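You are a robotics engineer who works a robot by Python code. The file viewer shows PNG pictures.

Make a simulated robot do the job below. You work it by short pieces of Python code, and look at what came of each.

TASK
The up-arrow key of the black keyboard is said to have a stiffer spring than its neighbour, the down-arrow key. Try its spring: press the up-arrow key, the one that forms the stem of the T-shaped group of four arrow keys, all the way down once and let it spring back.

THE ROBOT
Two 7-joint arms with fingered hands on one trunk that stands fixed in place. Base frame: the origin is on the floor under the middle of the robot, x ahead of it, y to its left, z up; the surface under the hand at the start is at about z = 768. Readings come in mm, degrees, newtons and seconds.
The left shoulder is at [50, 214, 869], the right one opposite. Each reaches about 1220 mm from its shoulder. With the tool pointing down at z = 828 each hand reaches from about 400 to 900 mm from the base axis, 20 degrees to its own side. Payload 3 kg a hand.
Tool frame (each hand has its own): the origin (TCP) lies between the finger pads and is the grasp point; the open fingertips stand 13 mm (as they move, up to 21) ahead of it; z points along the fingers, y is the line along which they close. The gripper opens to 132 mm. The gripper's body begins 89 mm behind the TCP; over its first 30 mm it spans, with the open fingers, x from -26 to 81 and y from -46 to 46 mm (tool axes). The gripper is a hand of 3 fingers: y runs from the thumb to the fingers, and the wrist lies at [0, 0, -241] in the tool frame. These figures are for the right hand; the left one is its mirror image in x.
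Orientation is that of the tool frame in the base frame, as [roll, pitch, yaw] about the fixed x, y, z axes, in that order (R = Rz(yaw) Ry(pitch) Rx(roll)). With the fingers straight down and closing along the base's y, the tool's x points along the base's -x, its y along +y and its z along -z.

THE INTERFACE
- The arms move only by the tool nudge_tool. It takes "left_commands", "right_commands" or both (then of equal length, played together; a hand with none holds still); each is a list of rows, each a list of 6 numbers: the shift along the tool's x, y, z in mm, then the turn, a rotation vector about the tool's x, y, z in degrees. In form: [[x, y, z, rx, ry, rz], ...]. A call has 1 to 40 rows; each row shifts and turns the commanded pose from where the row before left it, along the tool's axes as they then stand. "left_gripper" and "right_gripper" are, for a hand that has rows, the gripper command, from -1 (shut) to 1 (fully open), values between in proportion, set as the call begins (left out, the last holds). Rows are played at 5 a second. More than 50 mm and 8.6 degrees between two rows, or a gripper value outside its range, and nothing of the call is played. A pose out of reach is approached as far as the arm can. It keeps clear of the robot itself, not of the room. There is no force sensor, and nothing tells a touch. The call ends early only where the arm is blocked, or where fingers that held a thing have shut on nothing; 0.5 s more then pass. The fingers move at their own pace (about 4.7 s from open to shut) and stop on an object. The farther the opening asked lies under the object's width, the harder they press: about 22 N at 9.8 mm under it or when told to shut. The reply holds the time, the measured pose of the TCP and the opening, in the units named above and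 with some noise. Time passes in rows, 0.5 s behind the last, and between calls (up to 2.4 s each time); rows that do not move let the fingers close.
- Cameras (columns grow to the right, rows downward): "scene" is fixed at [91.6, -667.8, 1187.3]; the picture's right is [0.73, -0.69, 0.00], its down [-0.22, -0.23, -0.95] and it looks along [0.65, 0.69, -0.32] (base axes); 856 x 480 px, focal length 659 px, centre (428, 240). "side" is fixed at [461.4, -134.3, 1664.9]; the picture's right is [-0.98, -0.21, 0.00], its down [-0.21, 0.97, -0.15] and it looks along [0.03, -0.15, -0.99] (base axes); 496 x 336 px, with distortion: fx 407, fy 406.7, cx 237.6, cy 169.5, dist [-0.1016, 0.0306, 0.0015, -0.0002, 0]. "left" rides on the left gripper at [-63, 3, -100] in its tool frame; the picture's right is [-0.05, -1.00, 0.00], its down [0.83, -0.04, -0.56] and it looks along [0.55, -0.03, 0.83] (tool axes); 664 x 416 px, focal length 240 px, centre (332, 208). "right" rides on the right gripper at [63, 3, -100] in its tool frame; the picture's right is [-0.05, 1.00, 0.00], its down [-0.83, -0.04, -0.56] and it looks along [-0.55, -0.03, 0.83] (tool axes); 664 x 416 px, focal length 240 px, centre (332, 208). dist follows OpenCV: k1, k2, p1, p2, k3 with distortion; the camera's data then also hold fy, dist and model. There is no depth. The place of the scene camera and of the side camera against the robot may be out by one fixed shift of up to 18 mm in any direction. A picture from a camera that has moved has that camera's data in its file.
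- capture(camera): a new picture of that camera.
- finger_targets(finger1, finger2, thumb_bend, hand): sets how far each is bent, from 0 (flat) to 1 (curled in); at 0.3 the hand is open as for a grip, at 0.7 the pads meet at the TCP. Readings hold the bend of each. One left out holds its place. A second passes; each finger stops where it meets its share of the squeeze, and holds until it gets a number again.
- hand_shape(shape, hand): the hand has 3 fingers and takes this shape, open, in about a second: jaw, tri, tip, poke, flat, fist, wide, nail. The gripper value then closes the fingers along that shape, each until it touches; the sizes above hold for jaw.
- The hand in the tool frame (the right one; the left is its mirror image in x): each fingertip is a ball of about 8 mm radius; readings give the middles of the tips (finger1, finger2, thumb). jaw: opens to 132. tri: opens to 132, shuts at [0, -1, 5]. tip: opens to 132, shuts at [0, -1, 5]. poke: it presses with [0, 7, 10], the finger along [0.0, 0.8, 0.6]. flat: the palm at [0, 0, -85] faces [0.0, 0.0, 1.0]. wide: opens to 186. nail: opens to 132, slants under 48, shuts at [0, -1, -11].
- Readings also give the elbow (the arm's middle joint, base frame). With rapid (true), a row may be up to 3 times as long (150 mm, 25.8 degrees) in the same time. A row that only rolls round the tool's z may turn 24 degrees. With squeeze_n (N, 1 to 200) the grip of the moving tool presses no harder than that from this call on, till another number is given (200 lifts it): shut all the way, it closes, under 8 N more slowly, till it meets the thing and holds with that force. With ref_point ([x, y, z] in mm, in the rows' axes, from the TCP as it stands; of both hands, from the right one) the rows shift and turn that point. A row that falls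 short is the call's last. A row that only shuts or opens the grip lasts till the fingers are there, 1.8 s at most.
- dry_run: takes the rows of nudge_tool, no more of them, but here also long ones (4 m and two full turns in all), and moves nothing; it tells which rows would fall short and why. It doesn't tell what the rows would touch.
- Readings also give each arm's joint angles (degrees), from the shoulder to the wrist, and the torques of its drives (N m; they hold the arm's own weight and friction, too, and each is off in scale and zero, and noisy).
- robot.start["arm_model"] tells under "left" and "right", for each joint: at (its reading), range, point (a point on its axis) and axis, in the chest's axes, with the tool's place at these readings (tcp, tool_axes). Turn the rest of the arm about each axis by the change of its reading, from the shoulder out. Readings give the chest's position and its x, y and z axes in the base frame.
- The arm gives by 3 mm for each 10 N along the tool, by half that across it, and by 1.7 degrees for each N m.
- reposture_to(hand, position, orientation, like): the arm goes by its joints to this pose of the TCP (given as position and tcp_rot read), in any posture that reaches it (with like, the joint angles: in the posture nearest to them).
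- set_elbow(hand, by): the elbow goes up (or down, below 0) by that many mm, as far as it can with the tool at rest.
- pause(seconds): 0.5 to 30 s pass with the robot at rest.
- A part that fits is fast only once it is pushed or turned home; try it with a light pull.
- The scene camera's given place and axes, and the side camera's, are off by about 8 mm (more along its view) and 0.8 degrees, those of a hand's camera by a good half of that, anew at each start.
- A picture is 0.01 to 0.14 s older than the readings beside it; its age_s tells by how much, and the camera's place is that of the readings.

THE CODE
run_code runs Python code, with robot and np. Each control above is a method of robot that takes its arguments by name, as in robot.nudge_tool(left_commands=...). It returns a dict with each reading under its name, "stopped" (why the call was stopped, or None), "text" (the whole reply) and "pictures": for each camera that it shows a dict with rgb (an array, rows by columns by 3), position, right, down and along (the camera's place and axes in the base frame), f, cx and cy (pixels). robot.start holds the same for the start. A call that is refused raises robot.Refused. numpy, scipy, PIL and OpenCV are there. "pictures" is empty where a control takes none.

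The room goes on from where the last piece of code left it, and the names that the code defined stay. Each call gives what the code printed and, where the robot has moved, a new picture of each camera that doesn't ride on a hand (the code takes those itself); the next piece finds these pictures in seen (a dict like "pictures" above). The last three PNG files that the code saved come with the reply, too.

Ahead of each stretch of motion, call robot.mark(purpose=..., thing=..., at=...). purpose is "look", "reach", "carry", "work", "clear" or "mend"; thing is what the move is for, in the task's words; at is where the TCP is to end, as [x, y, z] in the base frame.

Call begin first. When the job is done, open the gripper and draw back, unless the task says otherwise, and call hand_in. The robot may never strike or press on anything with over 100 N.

Request:
begin()

```text
The code runs in /workdir/runs/start0.
time_s: 0.0
left_position: [624.7, 79.8, 1052.6]
left_tcp_rot: [-180.0, -0.1, 167.6]
left_gripper_width: 131.9
left_shape: jaw
left_bend: [0.3, 0.3, 0.3]
left_fingertips: [[-12.3, 74.1, 4.8], [11.5, 74.0, 4.9], [0.6, -75.1, 4.2]]
left_joint angles: [-13.0, 10.1, -0.1, 15.4, 0.2, 29.4, 90.7]
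left_joint torques: [-0.46, -17.54, 0.06, -5.09, -0.02, -0.02, -0.11]
left_elbow: [388.3, 135.0, 1400.1]
right_position: [685.5, -420.3, 980.0]
right_tcp_rot: [179.9, 0.0, 167.6]
right_gripper_width: 131.9
right_shape: jaw
right_bend: [0.3, 0.3, 0.3]
right_fingertips: [[12.5, 73.7, 5.3], [-11.6, 73.5, 5.1], [0.1, -74.9, 4.6]]
right_joint angles: [1.9, 14.8, 11.0, 11.1, -15.5, 29.6, -95.0]
right_joint torques: [1.15, -18.89, -3.85, -4.72, 0.05, 0.04, 0.01]
right_elbow: [454.8, -345.0, 1323.5]
chest position: [0.1, 0.3, 953.5]
chest axes: [[1.0, 0.0, 0.0], [0.0, 1.0, 0.0], [0.0, 0.0, 1.0]]
at 0 s; pictures: scene, side
```

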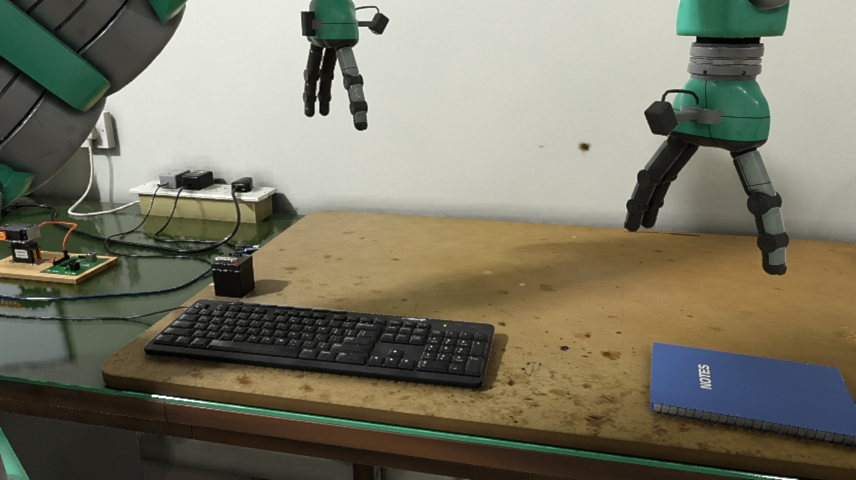

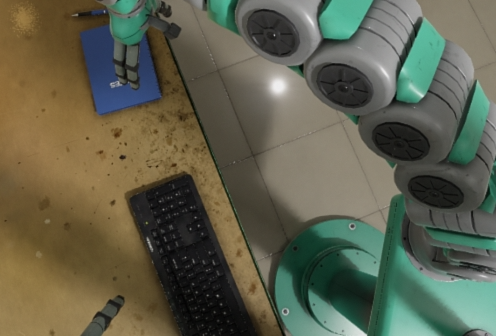

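```python
from PIL import Image
import cv2, os
print(robot.start.keys())
print(robot.start['arm_model'])
P={}
for c in ['scene','side','left','right']:
    r=robot.capture(camera=c)
    p=r['pictures'][c]; P[c]=p
    print(c,{k:v for k,v in p.items() if k!='rgb'})
def sv(im,name,s=1,box=None):
    I=Image.fromarray(np.asarray(im).astype(np.uint8))
    if box: I=I.crop(box)
    I=I.resize((int(I.width*s),int(I.height*s)),Image.BICUBIC); I.save(name)
sv(P['left']['rgb'],'l.png',2); sv(P['right']['rgb'],'r.png',2)
sv(P['scene']['rgb'],'s.png',6,(320,300,510,400))
```

```text
dict_keys(['stopped', 'text', 'time_s', 'left_position', 'left_tcp_rot', 'left_gripper_width', 'left_shape', 'left_bend', 'left_fingertips', 'left_joint angles', 'left_joint torques', 'left_elbow', 'right_position', 'right_tcp_rot', 'right_gripper_width', 'right_shape', 'right_bend', 'right_fingertips', 'right_joint angles', 'right_joint torques', 'right_elbow', 'chest position', 'chest axes', 'pictures', 'arm_model'])
{'left': {'at': [-13.0, 10.07, -0.14, 15.41, 0.25, 29.39, 90.75], 'range': [[-141.0, 141.0], [-24.0, 37.0], [-36.0, 36.0], [-17.0, 37.0], [-164.0, 164.0], [-39.0, 39.0], [-172.0, 172.0]], 'point': [[50.0, 213.7, -85.0], [88.3, 204.9, 145.7], [162.6, 187.6, 276.7], [388.5, 134.1, 449.6], [462.2, 116.8, 447.2], [625.2, 78.8, 339.8], [625.2, 78.8, 279.8]], 'axis': [[0.0, 0.0, 1.0], [0.6748, 2.9231, 0.0], [-1.6841, 0.3888, 1.0063], [0.9095, 3.8952, 0.0172], [-0.9733, 0.2271, 0.032], [0.6817, 2.9215, -0.0001], [0.0, 0.0, 1.0]], 'slides': [False, False, False, False, False, False, False], 'tcp': [625.2, 78.8, 98.5], 'tool_axes': [[-0.9767, 0.2145, 0.0], [0.2145, 0.9767, 0.0], [0.0, 0.0, -1.0]]}, 'right': {'at': [1.88, 14.85, 10.99, 11.1, -15.47, 29.64, -95.0], 'range': [[-141.0, 141.0], [-24.0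, 37.0], [-36.0, 36.0], [-17.0, 37.0], [-164.0, 164.0], [-39.0, 39.0], [-172.0, 172.0]], 'point': [[50.0, -213.8, -85.0], [106.9, -215.6, 139.0], [211.7, -233.5, 246.0], [453.0, -347.6, 373.9], [525.3, -370.2, 372.5], [685.7, -420.4, 266.7], [685.7, -420.4, 206.7]], 'axis': [[0.0, 0.0, -1.0], [0.0984, 2.9984, 0.0], [1.4245, -0.0467, -1.403], [1.1711, 3.673, 1.0667], [0.9541, -0.2987, -0.0189], [0.8964, 2.863, 0.0001], [0.0, 0.0, -1.0]], 'slides': [False, False, False, False, False, False, False], 'tcp': [685.7, -420.4, 25.3], 'tool_axes': [[-0.9767, 0.2145, 0.0], [0.2145, 0.9767, 0.0], [0.0, 0.0, -1.0]]}}
scene {'position': array([  91.6, -667.8, 1187.3]), 'right': array([ 0.7265, -0.6872,  0.    ]), 'down': array([-0.2187, -0.2312, -0.948 ]), 'along': array([ 0.6515,  0.6887, -0.3183]), 'f': 659.4, 'cx': 428.0, 'cy': 240.0, 'age_s': 0.081}
side {'position': array([ 461.4, -134.3, 1664.9]), 'right': array([-0.9773, -0.2121,  0.    ]), 'down': array([-0.2097,  0.9662, -0.1498]), 'along': array([ 0.0318, -0.1464, -0.9887]), 'f': 407.0, 'cx': 237.6, 'cy': 169.5, 'fy': 406.7, 'dist': array([-0.1016,  0.0306,  0.0015, -0.0002,  0.    ]), 'model': 'radial', 'age_s': 0.1}
left {'position': array([ 686.4,   68.3, 1153.3]), 'right': array([-0.1649, -0.9863, -0.001 ]), 'down': array([-0.8203,  0.1366,  0.5553]), 'along': array([-0.5475,  0.0924, -0.8317]), 'f': 240.0, 'cx': 332.0, 'cy': 208.0, 'age_s': 0.031}
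right {'position': array([ 626.1, -403.8, 1080.1]), 'right': array([ 0.2658,  0.9641, -0.001 ]), 'down': array([ 0.8021, -0.2205,  0.5551]), 'along': array([ 0.5348, -0.1483, -0.8318]), 'f': 240.0, 'cx': 332.0, 'cy': 208.0, 'age_s': 0.046}
at 0 s; pictures: l.png, r.png, s.png
```

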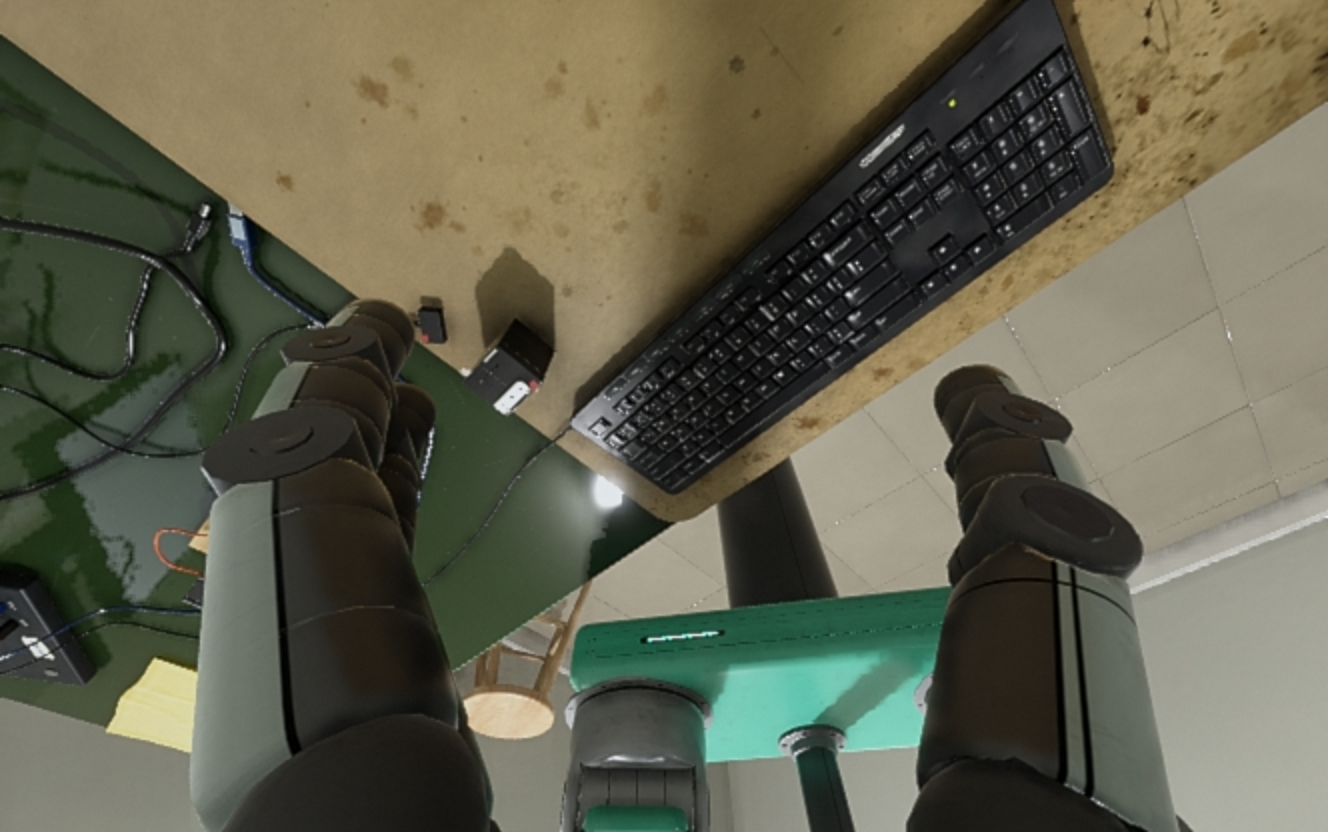

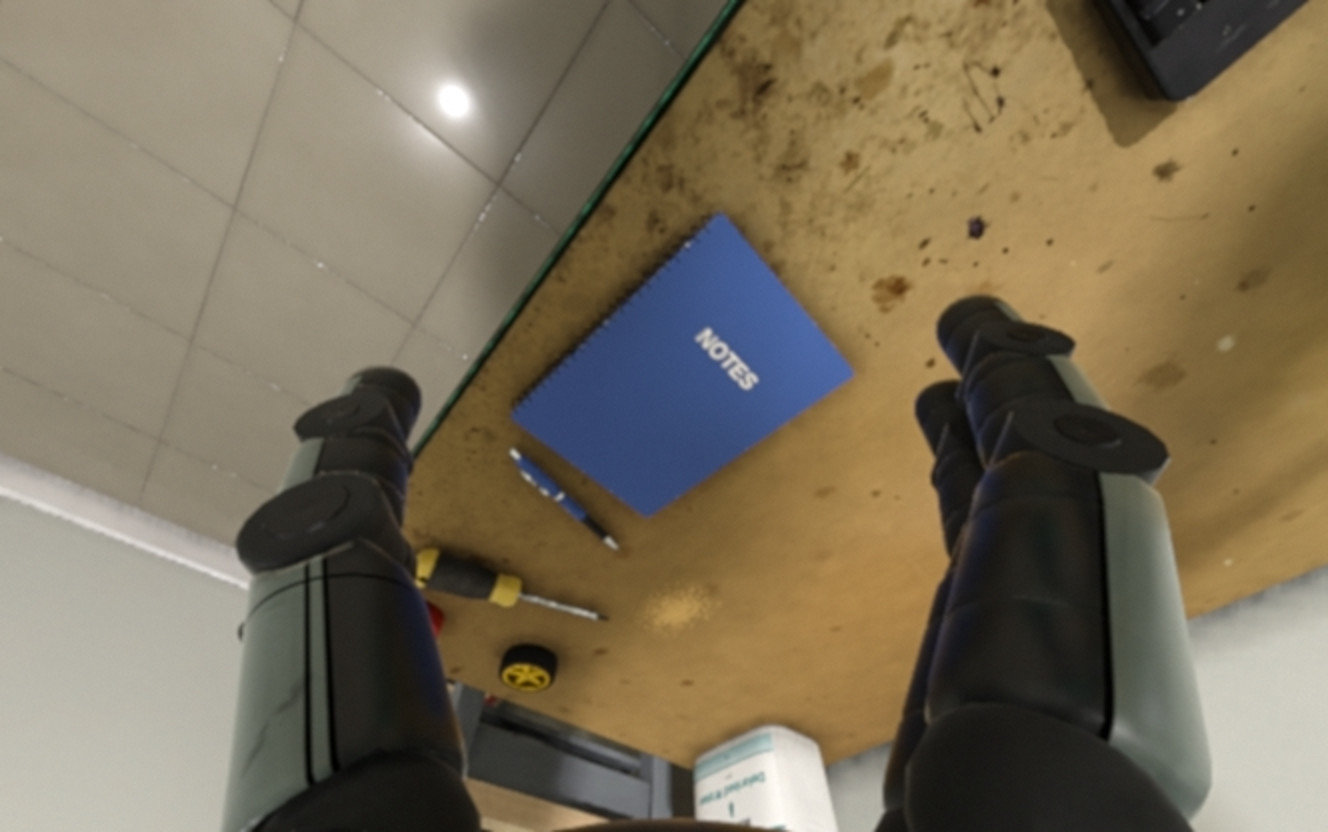

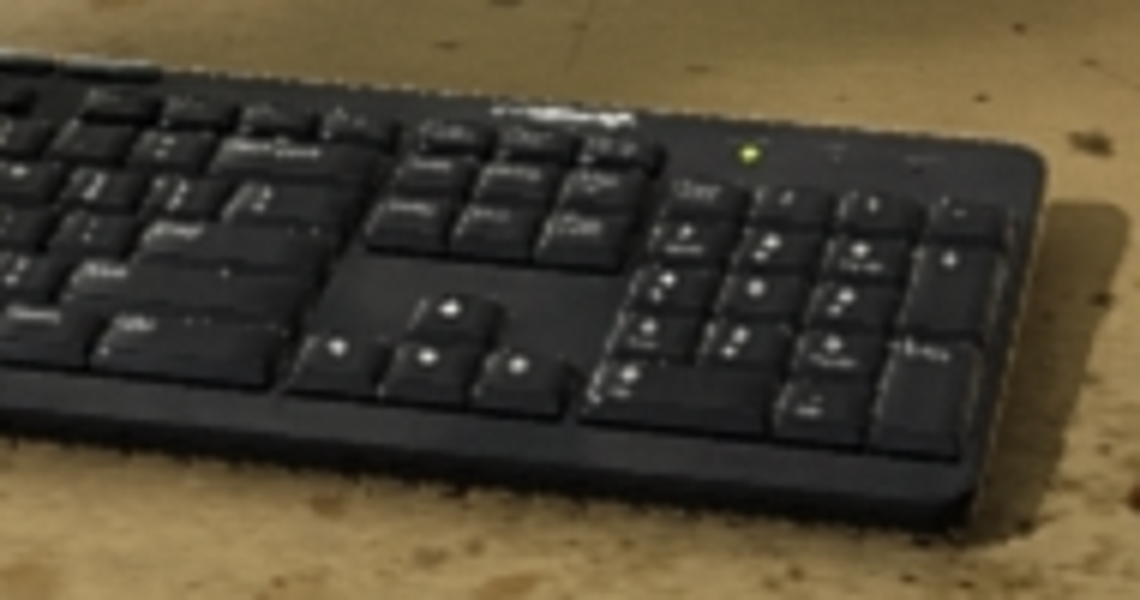

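```python
def avg(c,n=6):
    ims=[];ps=[]
    for i in range(n):
        p=robot.capture(camera=c)['pictures'][c]; ims.append(p['rgb'].astype(float)); ps.append(p)
    q=dict(ps[-1]); q['rgb']=np.mean(ims,0)
    for k in ['position','right','down','along']: q[k]=np.mean([p[k] for p in ps],0)
    return q
A0={c:avg(c) for c in ['scene','side','left','right']}
def gam(im,g=0.6): return 255*(np.clip(im,0,255)/255)**g
sv(gam(A0['left']['rgb']),'l.png',7,(410,0,580,170))
sv(gam(A0['side']['rgb']),'d.png',9,(120,165,240,285))
sv(gam(A0['scene']['rgb']),'s.png',7,(330,305,510,400))
print(robot.capture(camera='left')['text'])
```

```text
taken
at 0 s; pictures: l.png, d.png, s.png
```

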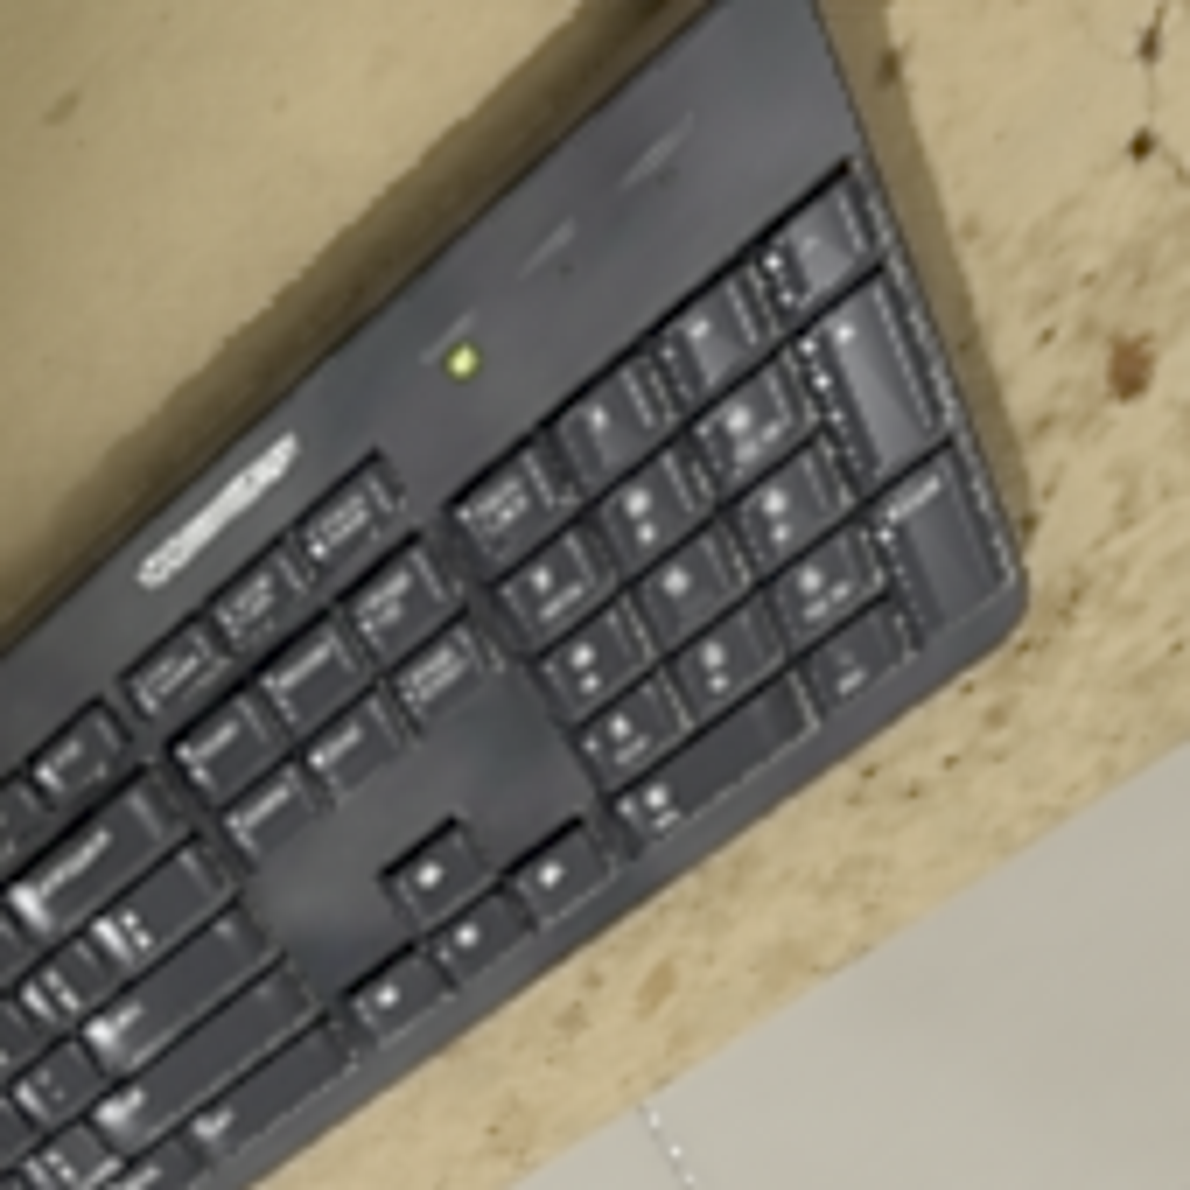

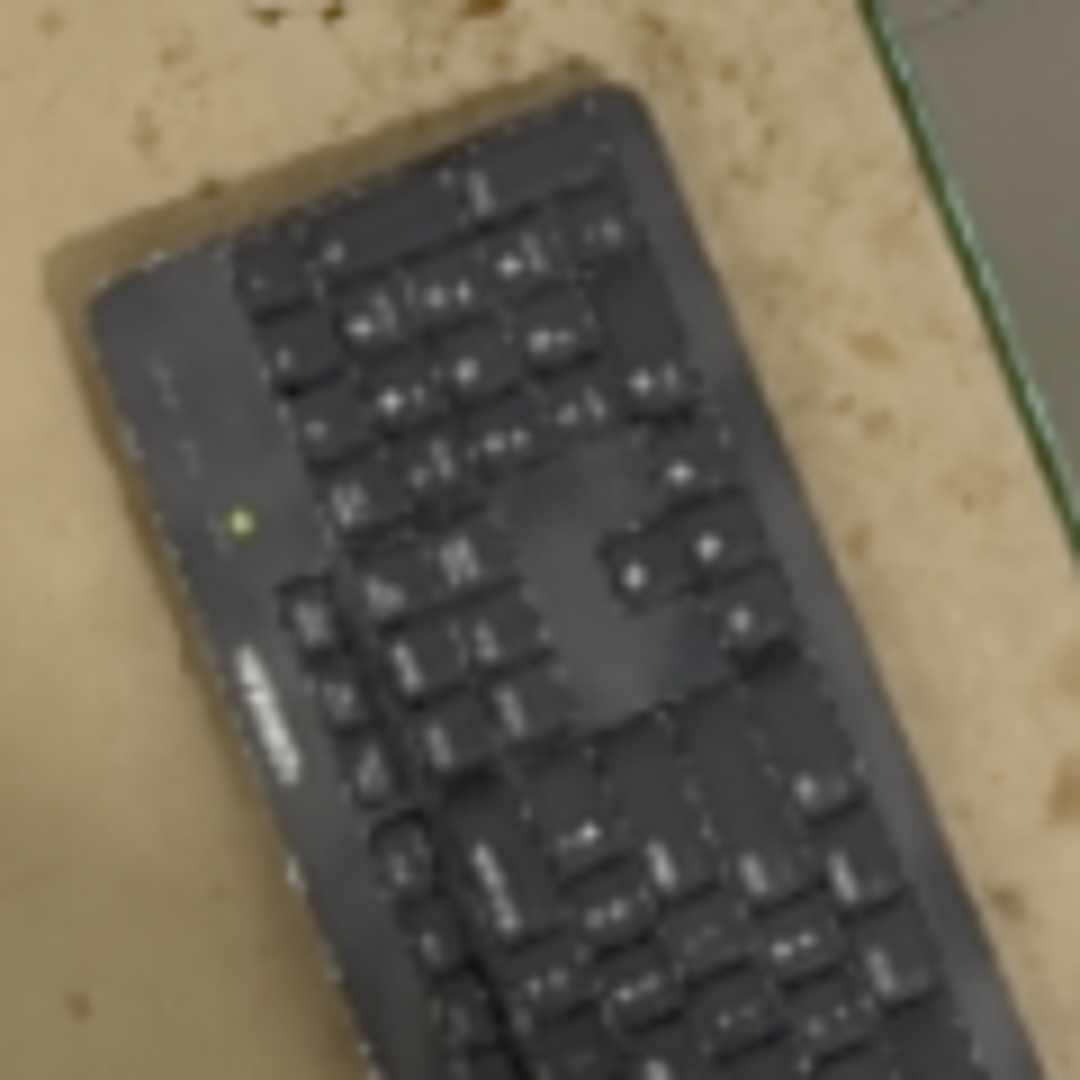

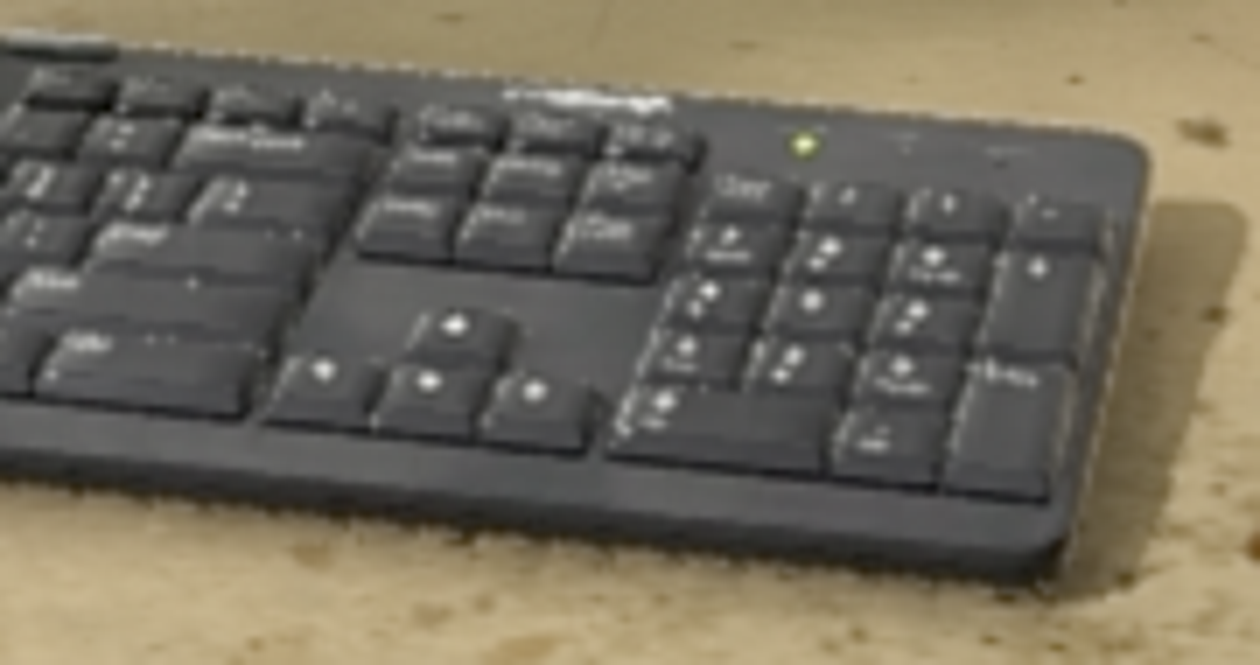

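```python
from scipy.spatial.transform import Rotation as Rot
def ray(p,u,v):
    x=(u-p['cx'])/p['f']; y=(v-p['cy'])/p.get('fy',p['f'])
    if 'dist' in p:
        q=cv2.undistortPoints(np.array([[[x,y]]],float),np.eye(3),np.array(p['dist']))[0,0]; x,y=q
    d=p['along']+x*p['right']+y*p['down']; return p['position'],d/np.linalg.norm(d)
def proj(p,X):
    d=np.asarray(X,float)-p['position']; z=d@p['along']; x=d@p['right']/z; y=d@p['down']/z
    if 'dist' in p:
        k1,k2,p1,p2,k3=p['dist']; r=x*x+y*y; k=1+k1*r+k2*r*r+k3*r**3
        x,y=x*k+2*p1*x*y+p2*(r+2*x*x), y*k+p1*(r+2*y*y)+2*p2*x*y
    return np.stack([p['cx']+p['f']*x,p['cy']+p.get('fy',p['f'])*y],-1)
def tri(rs):
    M=np.zeros((3,3));b=np.zeros(3)
    for o,d in rs:
        Q=np.eye(3)-np.outer(d,d);M+=Q;b+=Q@o
    X=np.linalg.solve(M,b)
    return X,[round(float(np.linalg.norm(np.cross(X-o,d))),1) for o,d in rs]
def onz(r,z): o,d=r; return o+d*(z-o[2])/d[2]
F={'up':[(429,875),(634,576),(455,324)],'down':[(466,936),(708,545),(429,381)],'left':[(387,996),(740,620),(323,369)],'right':[(549,874),(679,472),(534,391)],'led':[(462,360),(240,521),(804,144)],'5':[(676,580),(466,371),(812,301)],'+':[(846,331),(334,252),(1038,267)]}
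obs={}
for k,(l,d,s) in F.items():
    obs[k]={'left':(410+l[0]/7,l[1]/7),'side':(120+d[0]/9,165+d[1]/9),'scene':(330+s[0]/7,305+s[1]/7)}
    rs=[ray(A0[c],*obs[k][c]) for c in obs[k]]
    X,e=tri(rs); print(k,X.round(1),e,[onz(r,790).round(1)[:2] for r in rs])
print(robot.start['left_fingertips'])
```

```text
up [ 560.4 -115.2  799.1] [1.8, 2.1, 1.7] [array([ 558.9, -118.7]), array([ 560.6, -117. ]), array([571.9, -99.6])]
down [ 545.3 -125.8  797.6] [2.0, 2.3, 1.8] [array([ 544.2, -128.5]), array([ 545.1, -127.9]), array([ 554.9, -112.3])]
left [ 534.4 -110.7  797.9] [2.3, 2.3, 1.9] [array([ 533.4, -113.6]), array([ 533.7, -112.3]), array([544.1, -96.2])]
right [ 555.9 -140.9  797.6] [2.1, 2.5, 1.8] [array([ 554.9, -143.6]), array([ 555.7, -143.2]), array([ 566. , -127.7])]
led [ 653.3 -107.4  800.3] [1.6, 2.2, 1.1] [array([ 652.6, -110.7]), array([ 655.6, -109.3]), array([669.3, -90.6])]
5 [ 610.  -153.1  799.9] [1.9, 2.4, 1.4] [array([ 608.8, -157.1]), array([ 611. , -155.7]), array([ 624.8, -137.5])]
+ [ 646.7 -173.3  801. ] [2.4, 2.8, 1.5] [array([ 645.7, -177.9]), array([ 648.9, -176.7]), array([ 664.4, -156.8])]
[[-12.3, 74.1, 4.8], [11.5, 74.0, 4.9], [0.6, -75.1, 4.2]]
at 0 s; pictures: none, as the robot has not moved
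```

```python
robot.mark(purpose="reach",thing="up-arrow key of the black keyboard",at=[560,-115,850])
r=robot.hand_shape(shape='poke',hand='left')
print(r['text'])
A1={c:avg(c) for c in ['scene','side','left']}
sv(gam(A1['left']['rgb'],.7),'l.png',2)
sv(gam(A1['scene']['rgb'],.7),'s.png',6,(270,0,410,150))
sv(gam(A1['side']['rgb'],.7),'d.png',6,(20,236,170,336))
```

```text
time_s: 1.6
left_position: [624.7, 79.8, 1052.6]
left_tcp_rot: [-180.0, -0.1, 167.6]
left_gripper_width: 0.1
left_shape: poke
left_bend: [0.73, 0.73, 1.0]
left_fingertips: [[-12.0, 14.6, -19.6], [11.8, 15.0, -18.6], [0.3, 25.3, -15.0]]
left_joint angles: [-13.0, 10.1, -0.1, 15.4, 0.2, 29.4, 90.7]
left_joint torques: [-0.5, -17.07, -0.02, -5.37, -0.04, 0.06, -0.07]
left_elbow: [388.3, 135.0, 1400.1]
right_position: [685.4, -420.3, 980.0]
right_tcp_rot: [179.9, 0.0, 167.6]
right_gripper_width: 131.9
right_shape: jaw
right_bend: [0.3, 0.3, 0.3]
right_fingertips: [[12.5, 73.7, 5.3], [-11.6, 73.5, 5.1], [0.1, -74.9, 4.6]]
right_joint angles: [1.9, 14.8, 11.0, 11.1, -15.5, 29.6, -95.0]
right_joint torques: [1.4, -18.34, -3.88, -3.87, 0.09, 0.06, -0.07]
right_elbow: [454.8, -345.0, 1323.5]
chest position: [0.1, 0.3, 953.5]
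chest axes: [[1.0, 0.0, 0.0], [0.0, 1.0, 0.0], [0.0, 0.0, 1.0]]
at 2 s; pictures: scene, side, l.png, s.png, d.png
```

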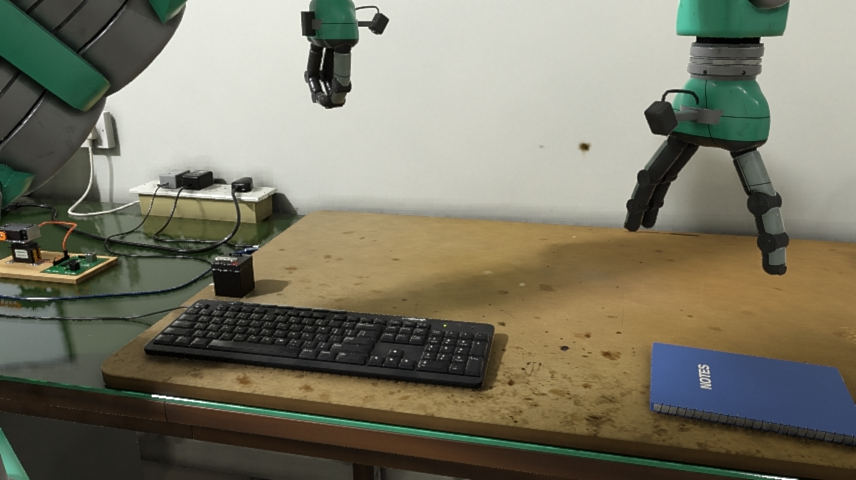

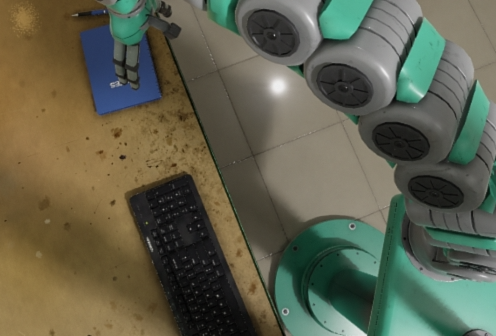

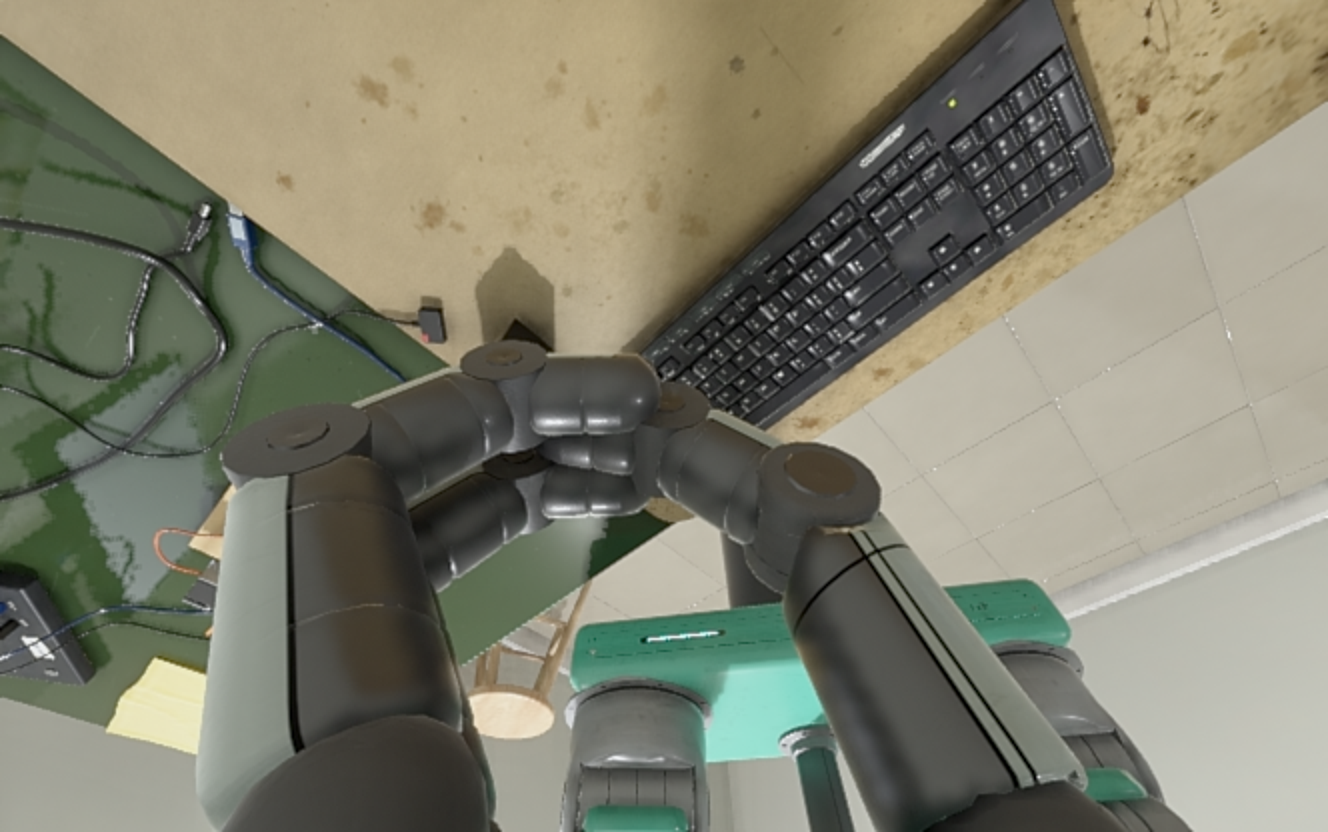

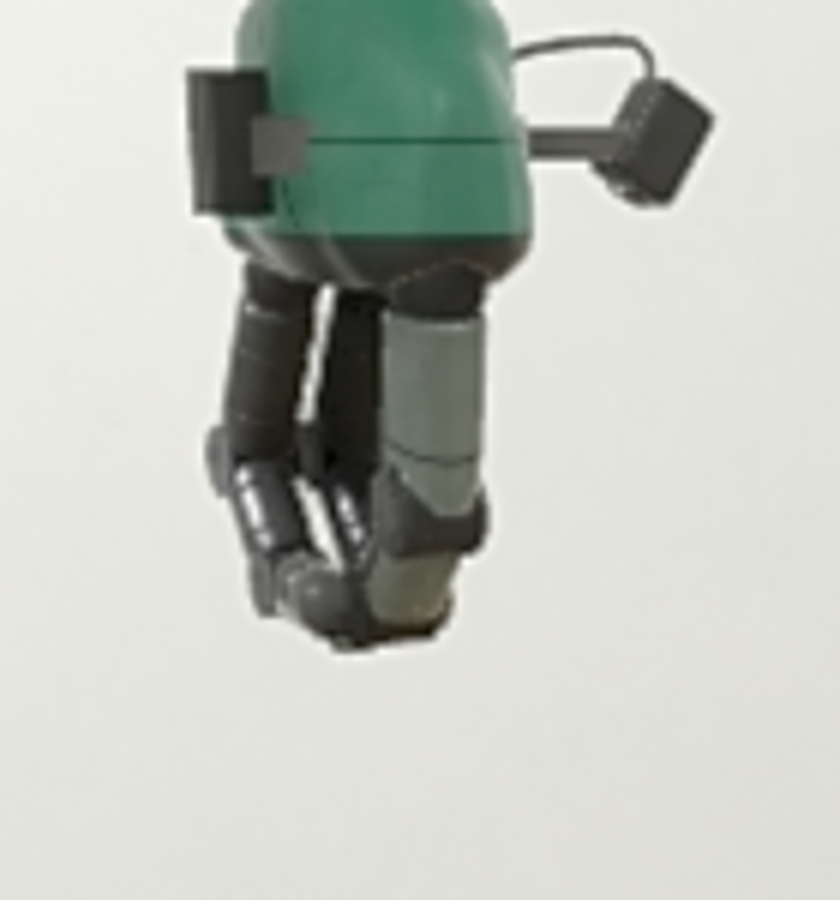

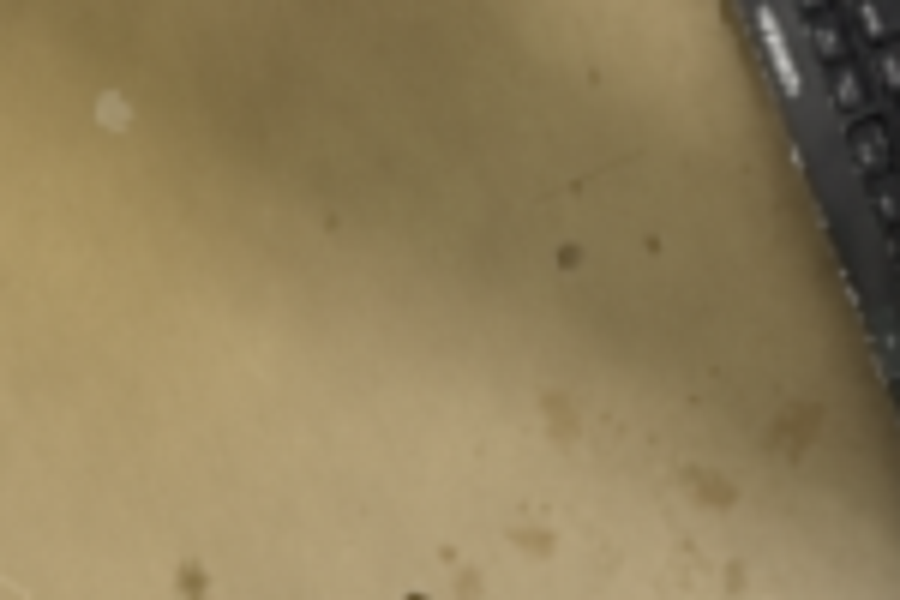

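```python
c=robot.capture(camera='left'); print(c.keys())
r=robot.pause(seconds=0.5)
def show(r):
    for k in ['stopped','time_s','left_position','left_tcp_rot','left_gripper_width','left_shape','left_bend','left_fingertips','left_joint angles','left_joint torques','left_elbow']: print(k,r.get(k))
show(r)
sv(gam(robot.capture(camera='left')['pictures']['left']['rgb'],.7),'l.png',2)
```

```text
dict_keys(['stopped', 'text', 'taken', 'pictures'])
stopped None
time_s 2.1
left_position [624.7, 79.8, 1052.7]
left_tcp_rot [-180.0, -0.1, 167.6]
left_gripper_width 0.1
left_shape poke
left_bend [0.73, 0.73, 1.0]
left_fingertips [[-11.8, 15.3, -21.1], [12.7, 16.2, -20.0], [-0.7, 27.0, -18.3]]
left_joint angles [-13.0, 10.1, -0.1, 15.4, 0.2, 29.4, 90.7]
left_joint torques [-0.18, -17.38, 0.62, -6.1, -0.03, 0.18, -0.07]
left_elbow [388.3, 135.0, 1400.1]
at 2 s; pictures: scene, side, l.png
```

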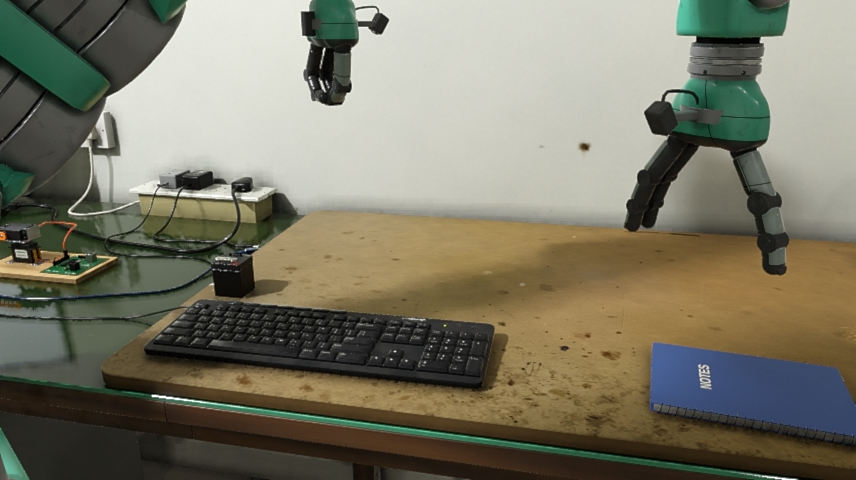

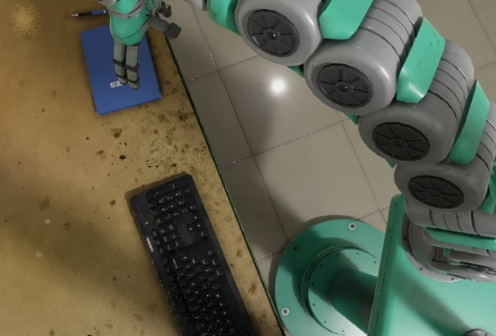

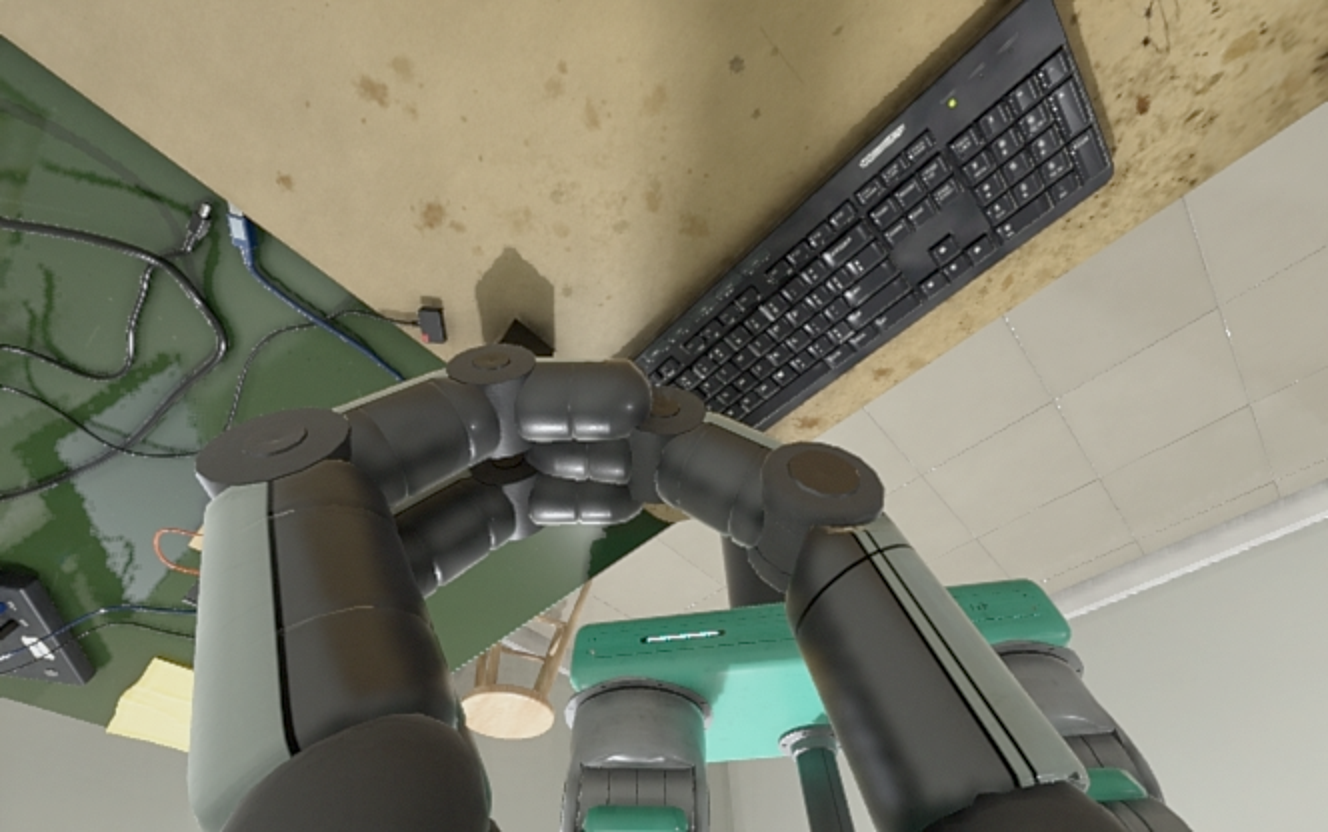

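```python
robot.mark(purpose="reach",thing="up-arrow key of the black keyboard",at=[560,-115,850])
r=robot.finger_targets(thumb_bend=0.0,hand='left')
show(r)
A1={c:avg(c,3) for c in ['scene','left']}
sv(gam(A1['left']['rgb'],.7),'l.png',2)
sv(gam(A1['scene']['rgb'],.7),'s.png',6,(270,0,410,150))
```

```text
stopped None
time_s 3.1
left_position [624.7, 79.8, 1052.7]
left_tcp_rot [-180.0, -0.1, 167.6]
left_gripper_width 0.1
left_shape fingers
left_bend [0.74, 0.74, 1.0]
left_fingertips [[-11.6, 15.6, -23.0], [12.4, 15.0, -22.7], [-0.6, 24.6, -23.1]]
left_joint angles [-13.0, 10.1, -0.1, 15.4, 0.2, 29.4, 90.7]
left_joint torques [-0.64, -18.1, 0.06, -5.58, -0.03, 0.01, -0.07]
left_elbow [388.3, 135.0, 1400.1]
at 3 s; pictures: scene, side, l.png, s.png
```

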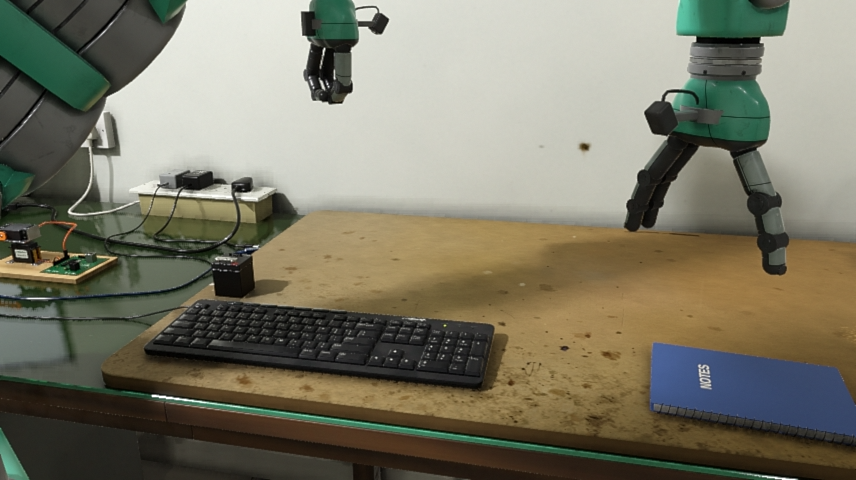

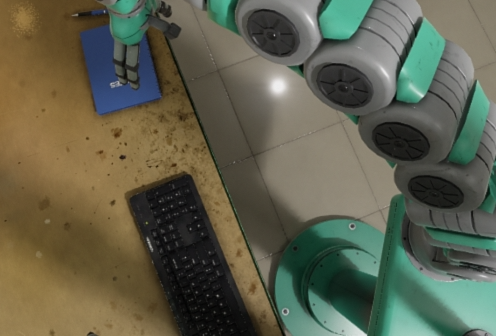

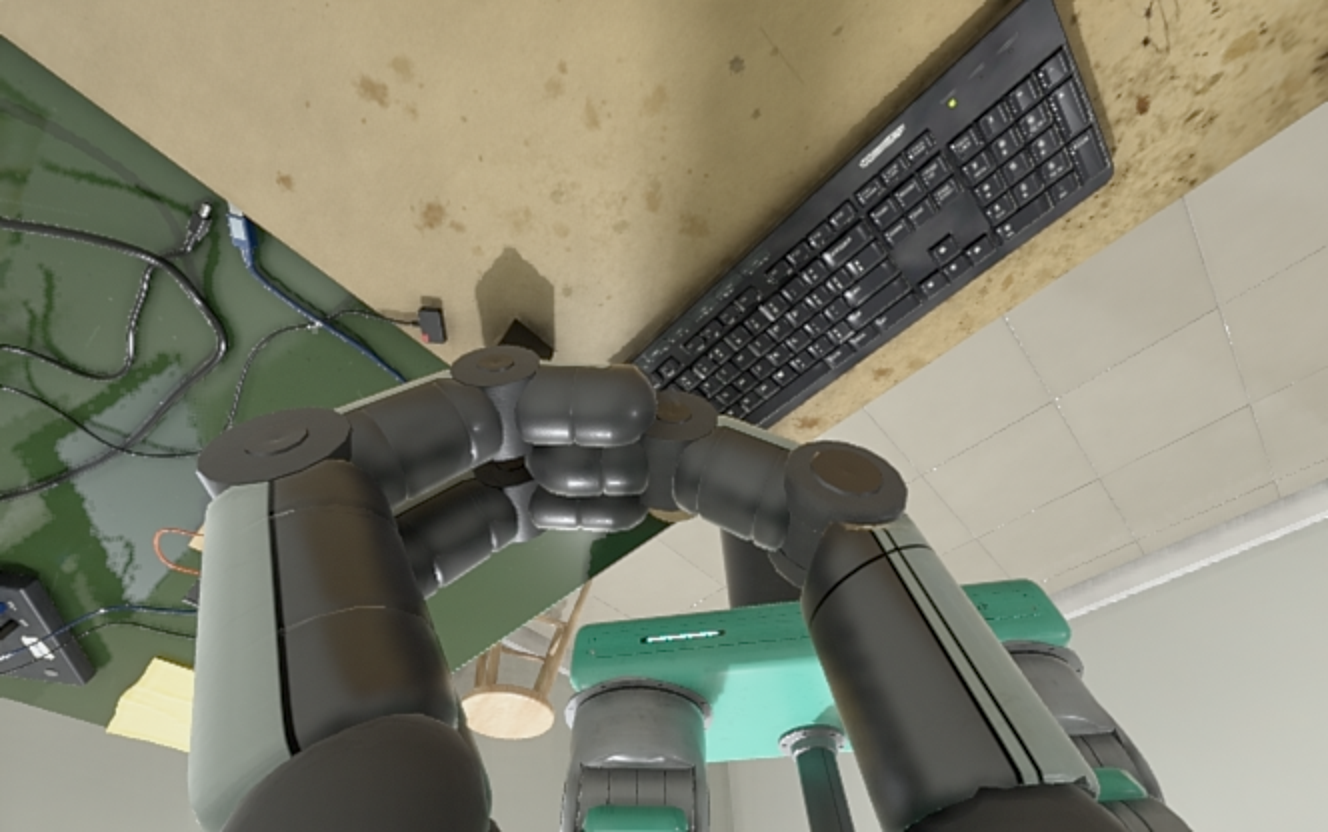

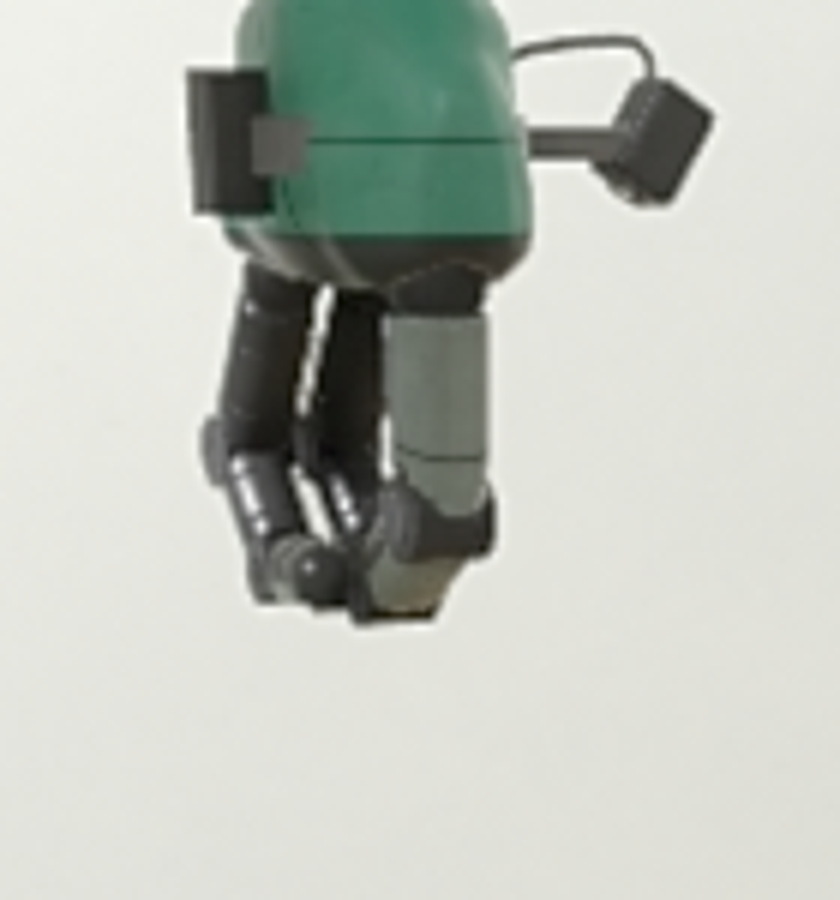

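```python
def RM(rpy): return Rot.from_euler('xyz',rpy,degrees=True)
cmdP=np.array([625.2,78.8,1052.0]); cmdP=np.array(r['left_position']); cmdR=RM([180,0,167.6])
def rows_from(poses,P0,R0):
    rows=[]
    for Pn,Rn in poses:
        rows.append([float(v) for v in np.r_[R0.inv().apply(Pn-P0),(R0.inv()*Rn).as_rotvec(degrees=True)]]); P0,R0=Pn,Rn
    return rows
def line(P0,R0,P1,R1,n,ease=True):
    rv=(R0.inv()*R1).as_rotvec(); out=[]
    for i in range(1,n+1):
        t=i/n; s=t*t*(3-2*t) if ease else t
        out.append((P0+(np.array(P1)-P0)*s,R0*Rot.from_rotvec(rv*s)))
    return out
Rg=RM([180,0,125])
W1=np.array([590,-85,905.])
rows=rows_from(line(cmdP,cmdR,W1,Rg,10)+line(W1,Rg,np.array([585,-98,812.]),Rg,5),cmdP,cmdR)
print(robot.dry_run(left_commands=rows)['text'])
print(r['text'])
```

```text
every row is in reach
left fingertips at the last pose, as now bent (base frame): [[605.0, -100.0, 835.0], [591.0, -81.0, 835.0], [606.0, -85.0, 835.0]]
time_s: 3.1
left_position: [624.7, 79.8, 1052.7]
left_tcp_rot: [-180.0, -0.1, 167.6]
left_gripper_width: 0.1
left_shape: fingers
left_bend: [0.74, 0.74, 1.0]
left_fingertips: [[-11.6, 15.6, -23.0], [12.4, 15.0, -22.7], [-0.6, 24.6, -23.1]]
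left_joint angles: [-13.0, 10.1, -0.1, 15.4, 0.2, 29.4, 90.7]
left_joint torques: [-0.64, -18.1, 0.06, -5.58, -0.03, 0.01, -0.07]
left_elbow: [388.3, 135.0, 1400.1]
right_position: [685.5, -420.3, 980.0]
right_tcp_rot: [179.9, 0.0, 167.6]
right_gripper_width: 131.9
right_shape: jaw
right_bend: [0.3, 0.3, 0.3]
right_fingertips: [[12.5, 73.7, 5.3], [-11.6, 73.5, 5.1], [0.1, -74.9, 4.6]]
right_joint angles: [1.9, 14.8, 11.0, 11.1, -15.5, 29.6, -95.0]
right_joint torques: [1.29, -18.9, -3.94, -4.57, 0.01, 0.07, 0.0]
right_elbow: [454.8, -345.0, 1323.5]
chest position: [0.1, 0.3, 953.5]
chest axes: [[1.0, 0.0, 0.0], [0.0, 1.0, 0.0], [0.0, 0.0, 1.0]]
at 3 s; pictures: scene, side
```

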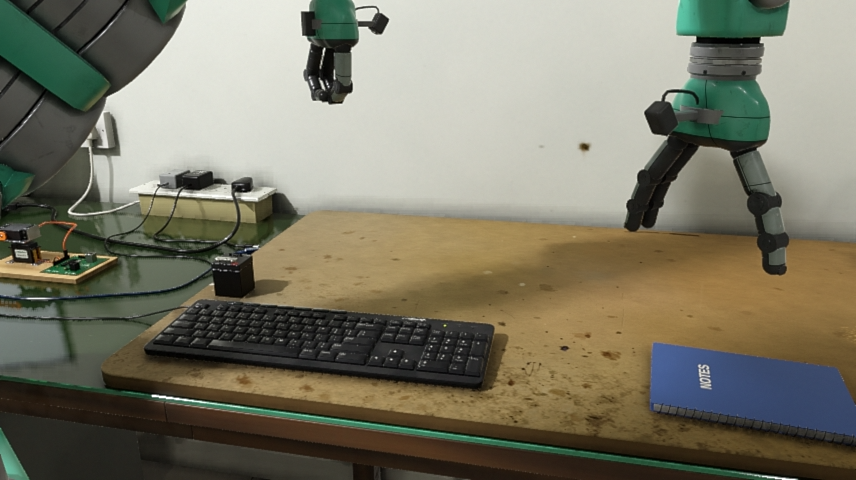

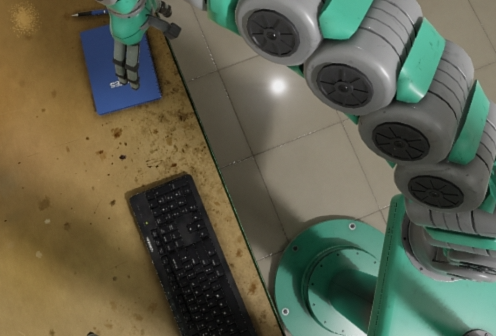

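```python
def go(poses,**kw):
    global cmdP,cmdR
    rows=rows_from(poses,cmdP,cmdR)
    r=robot.nudge_tool(left_commands=rows,**kw)
    cmdP,cmdR=poses[-1]
    show(r); print('cmd',cmdP.round(1))
    return r
W1=np.array([587,-92,910.])
robot.mark(purpose="reach",thing="up-arrow key of the black keyboard",at=W1.tolist())
r=go(line(cmdP,cmdR,W1,Rg,10))
r2=r
A2={c:avg(c) for c in ['scene','left']}
sv(gam(A2['left']['rgb'],.7),'l.png',2)
sv(gam(A2['scene']['rgb'],.7),'s.png',4,(300,170,520,400))
```

```text
stopped None
time_s 5.5
left_position [588.7, -94.3, 909.8]
left_tcp_rot [180.0, 0.1, 125.3]
left_gripper_width 0.2
left_shape fingers
left_bend [0.74, 0.74, 1.0]
left_fingertips [[-12.6, 14.8, -21.5], [11.2, 14.7, -22.1], [0.3, 24.8, -21.7]]
left_joint angles [-27.4, 13.0, -2.0, 18.3, 3.3, 22.6, 63.9]
left_joint torques [-0.16, -18.56, 1.09, -4.84, 0.06, 0.15, -0.05]
left_elbow [401.6, 10.6, 1323.8]
cmd [587. -92. 910.]
at 6 s; pictures: scene, side, l.png, s.png
```

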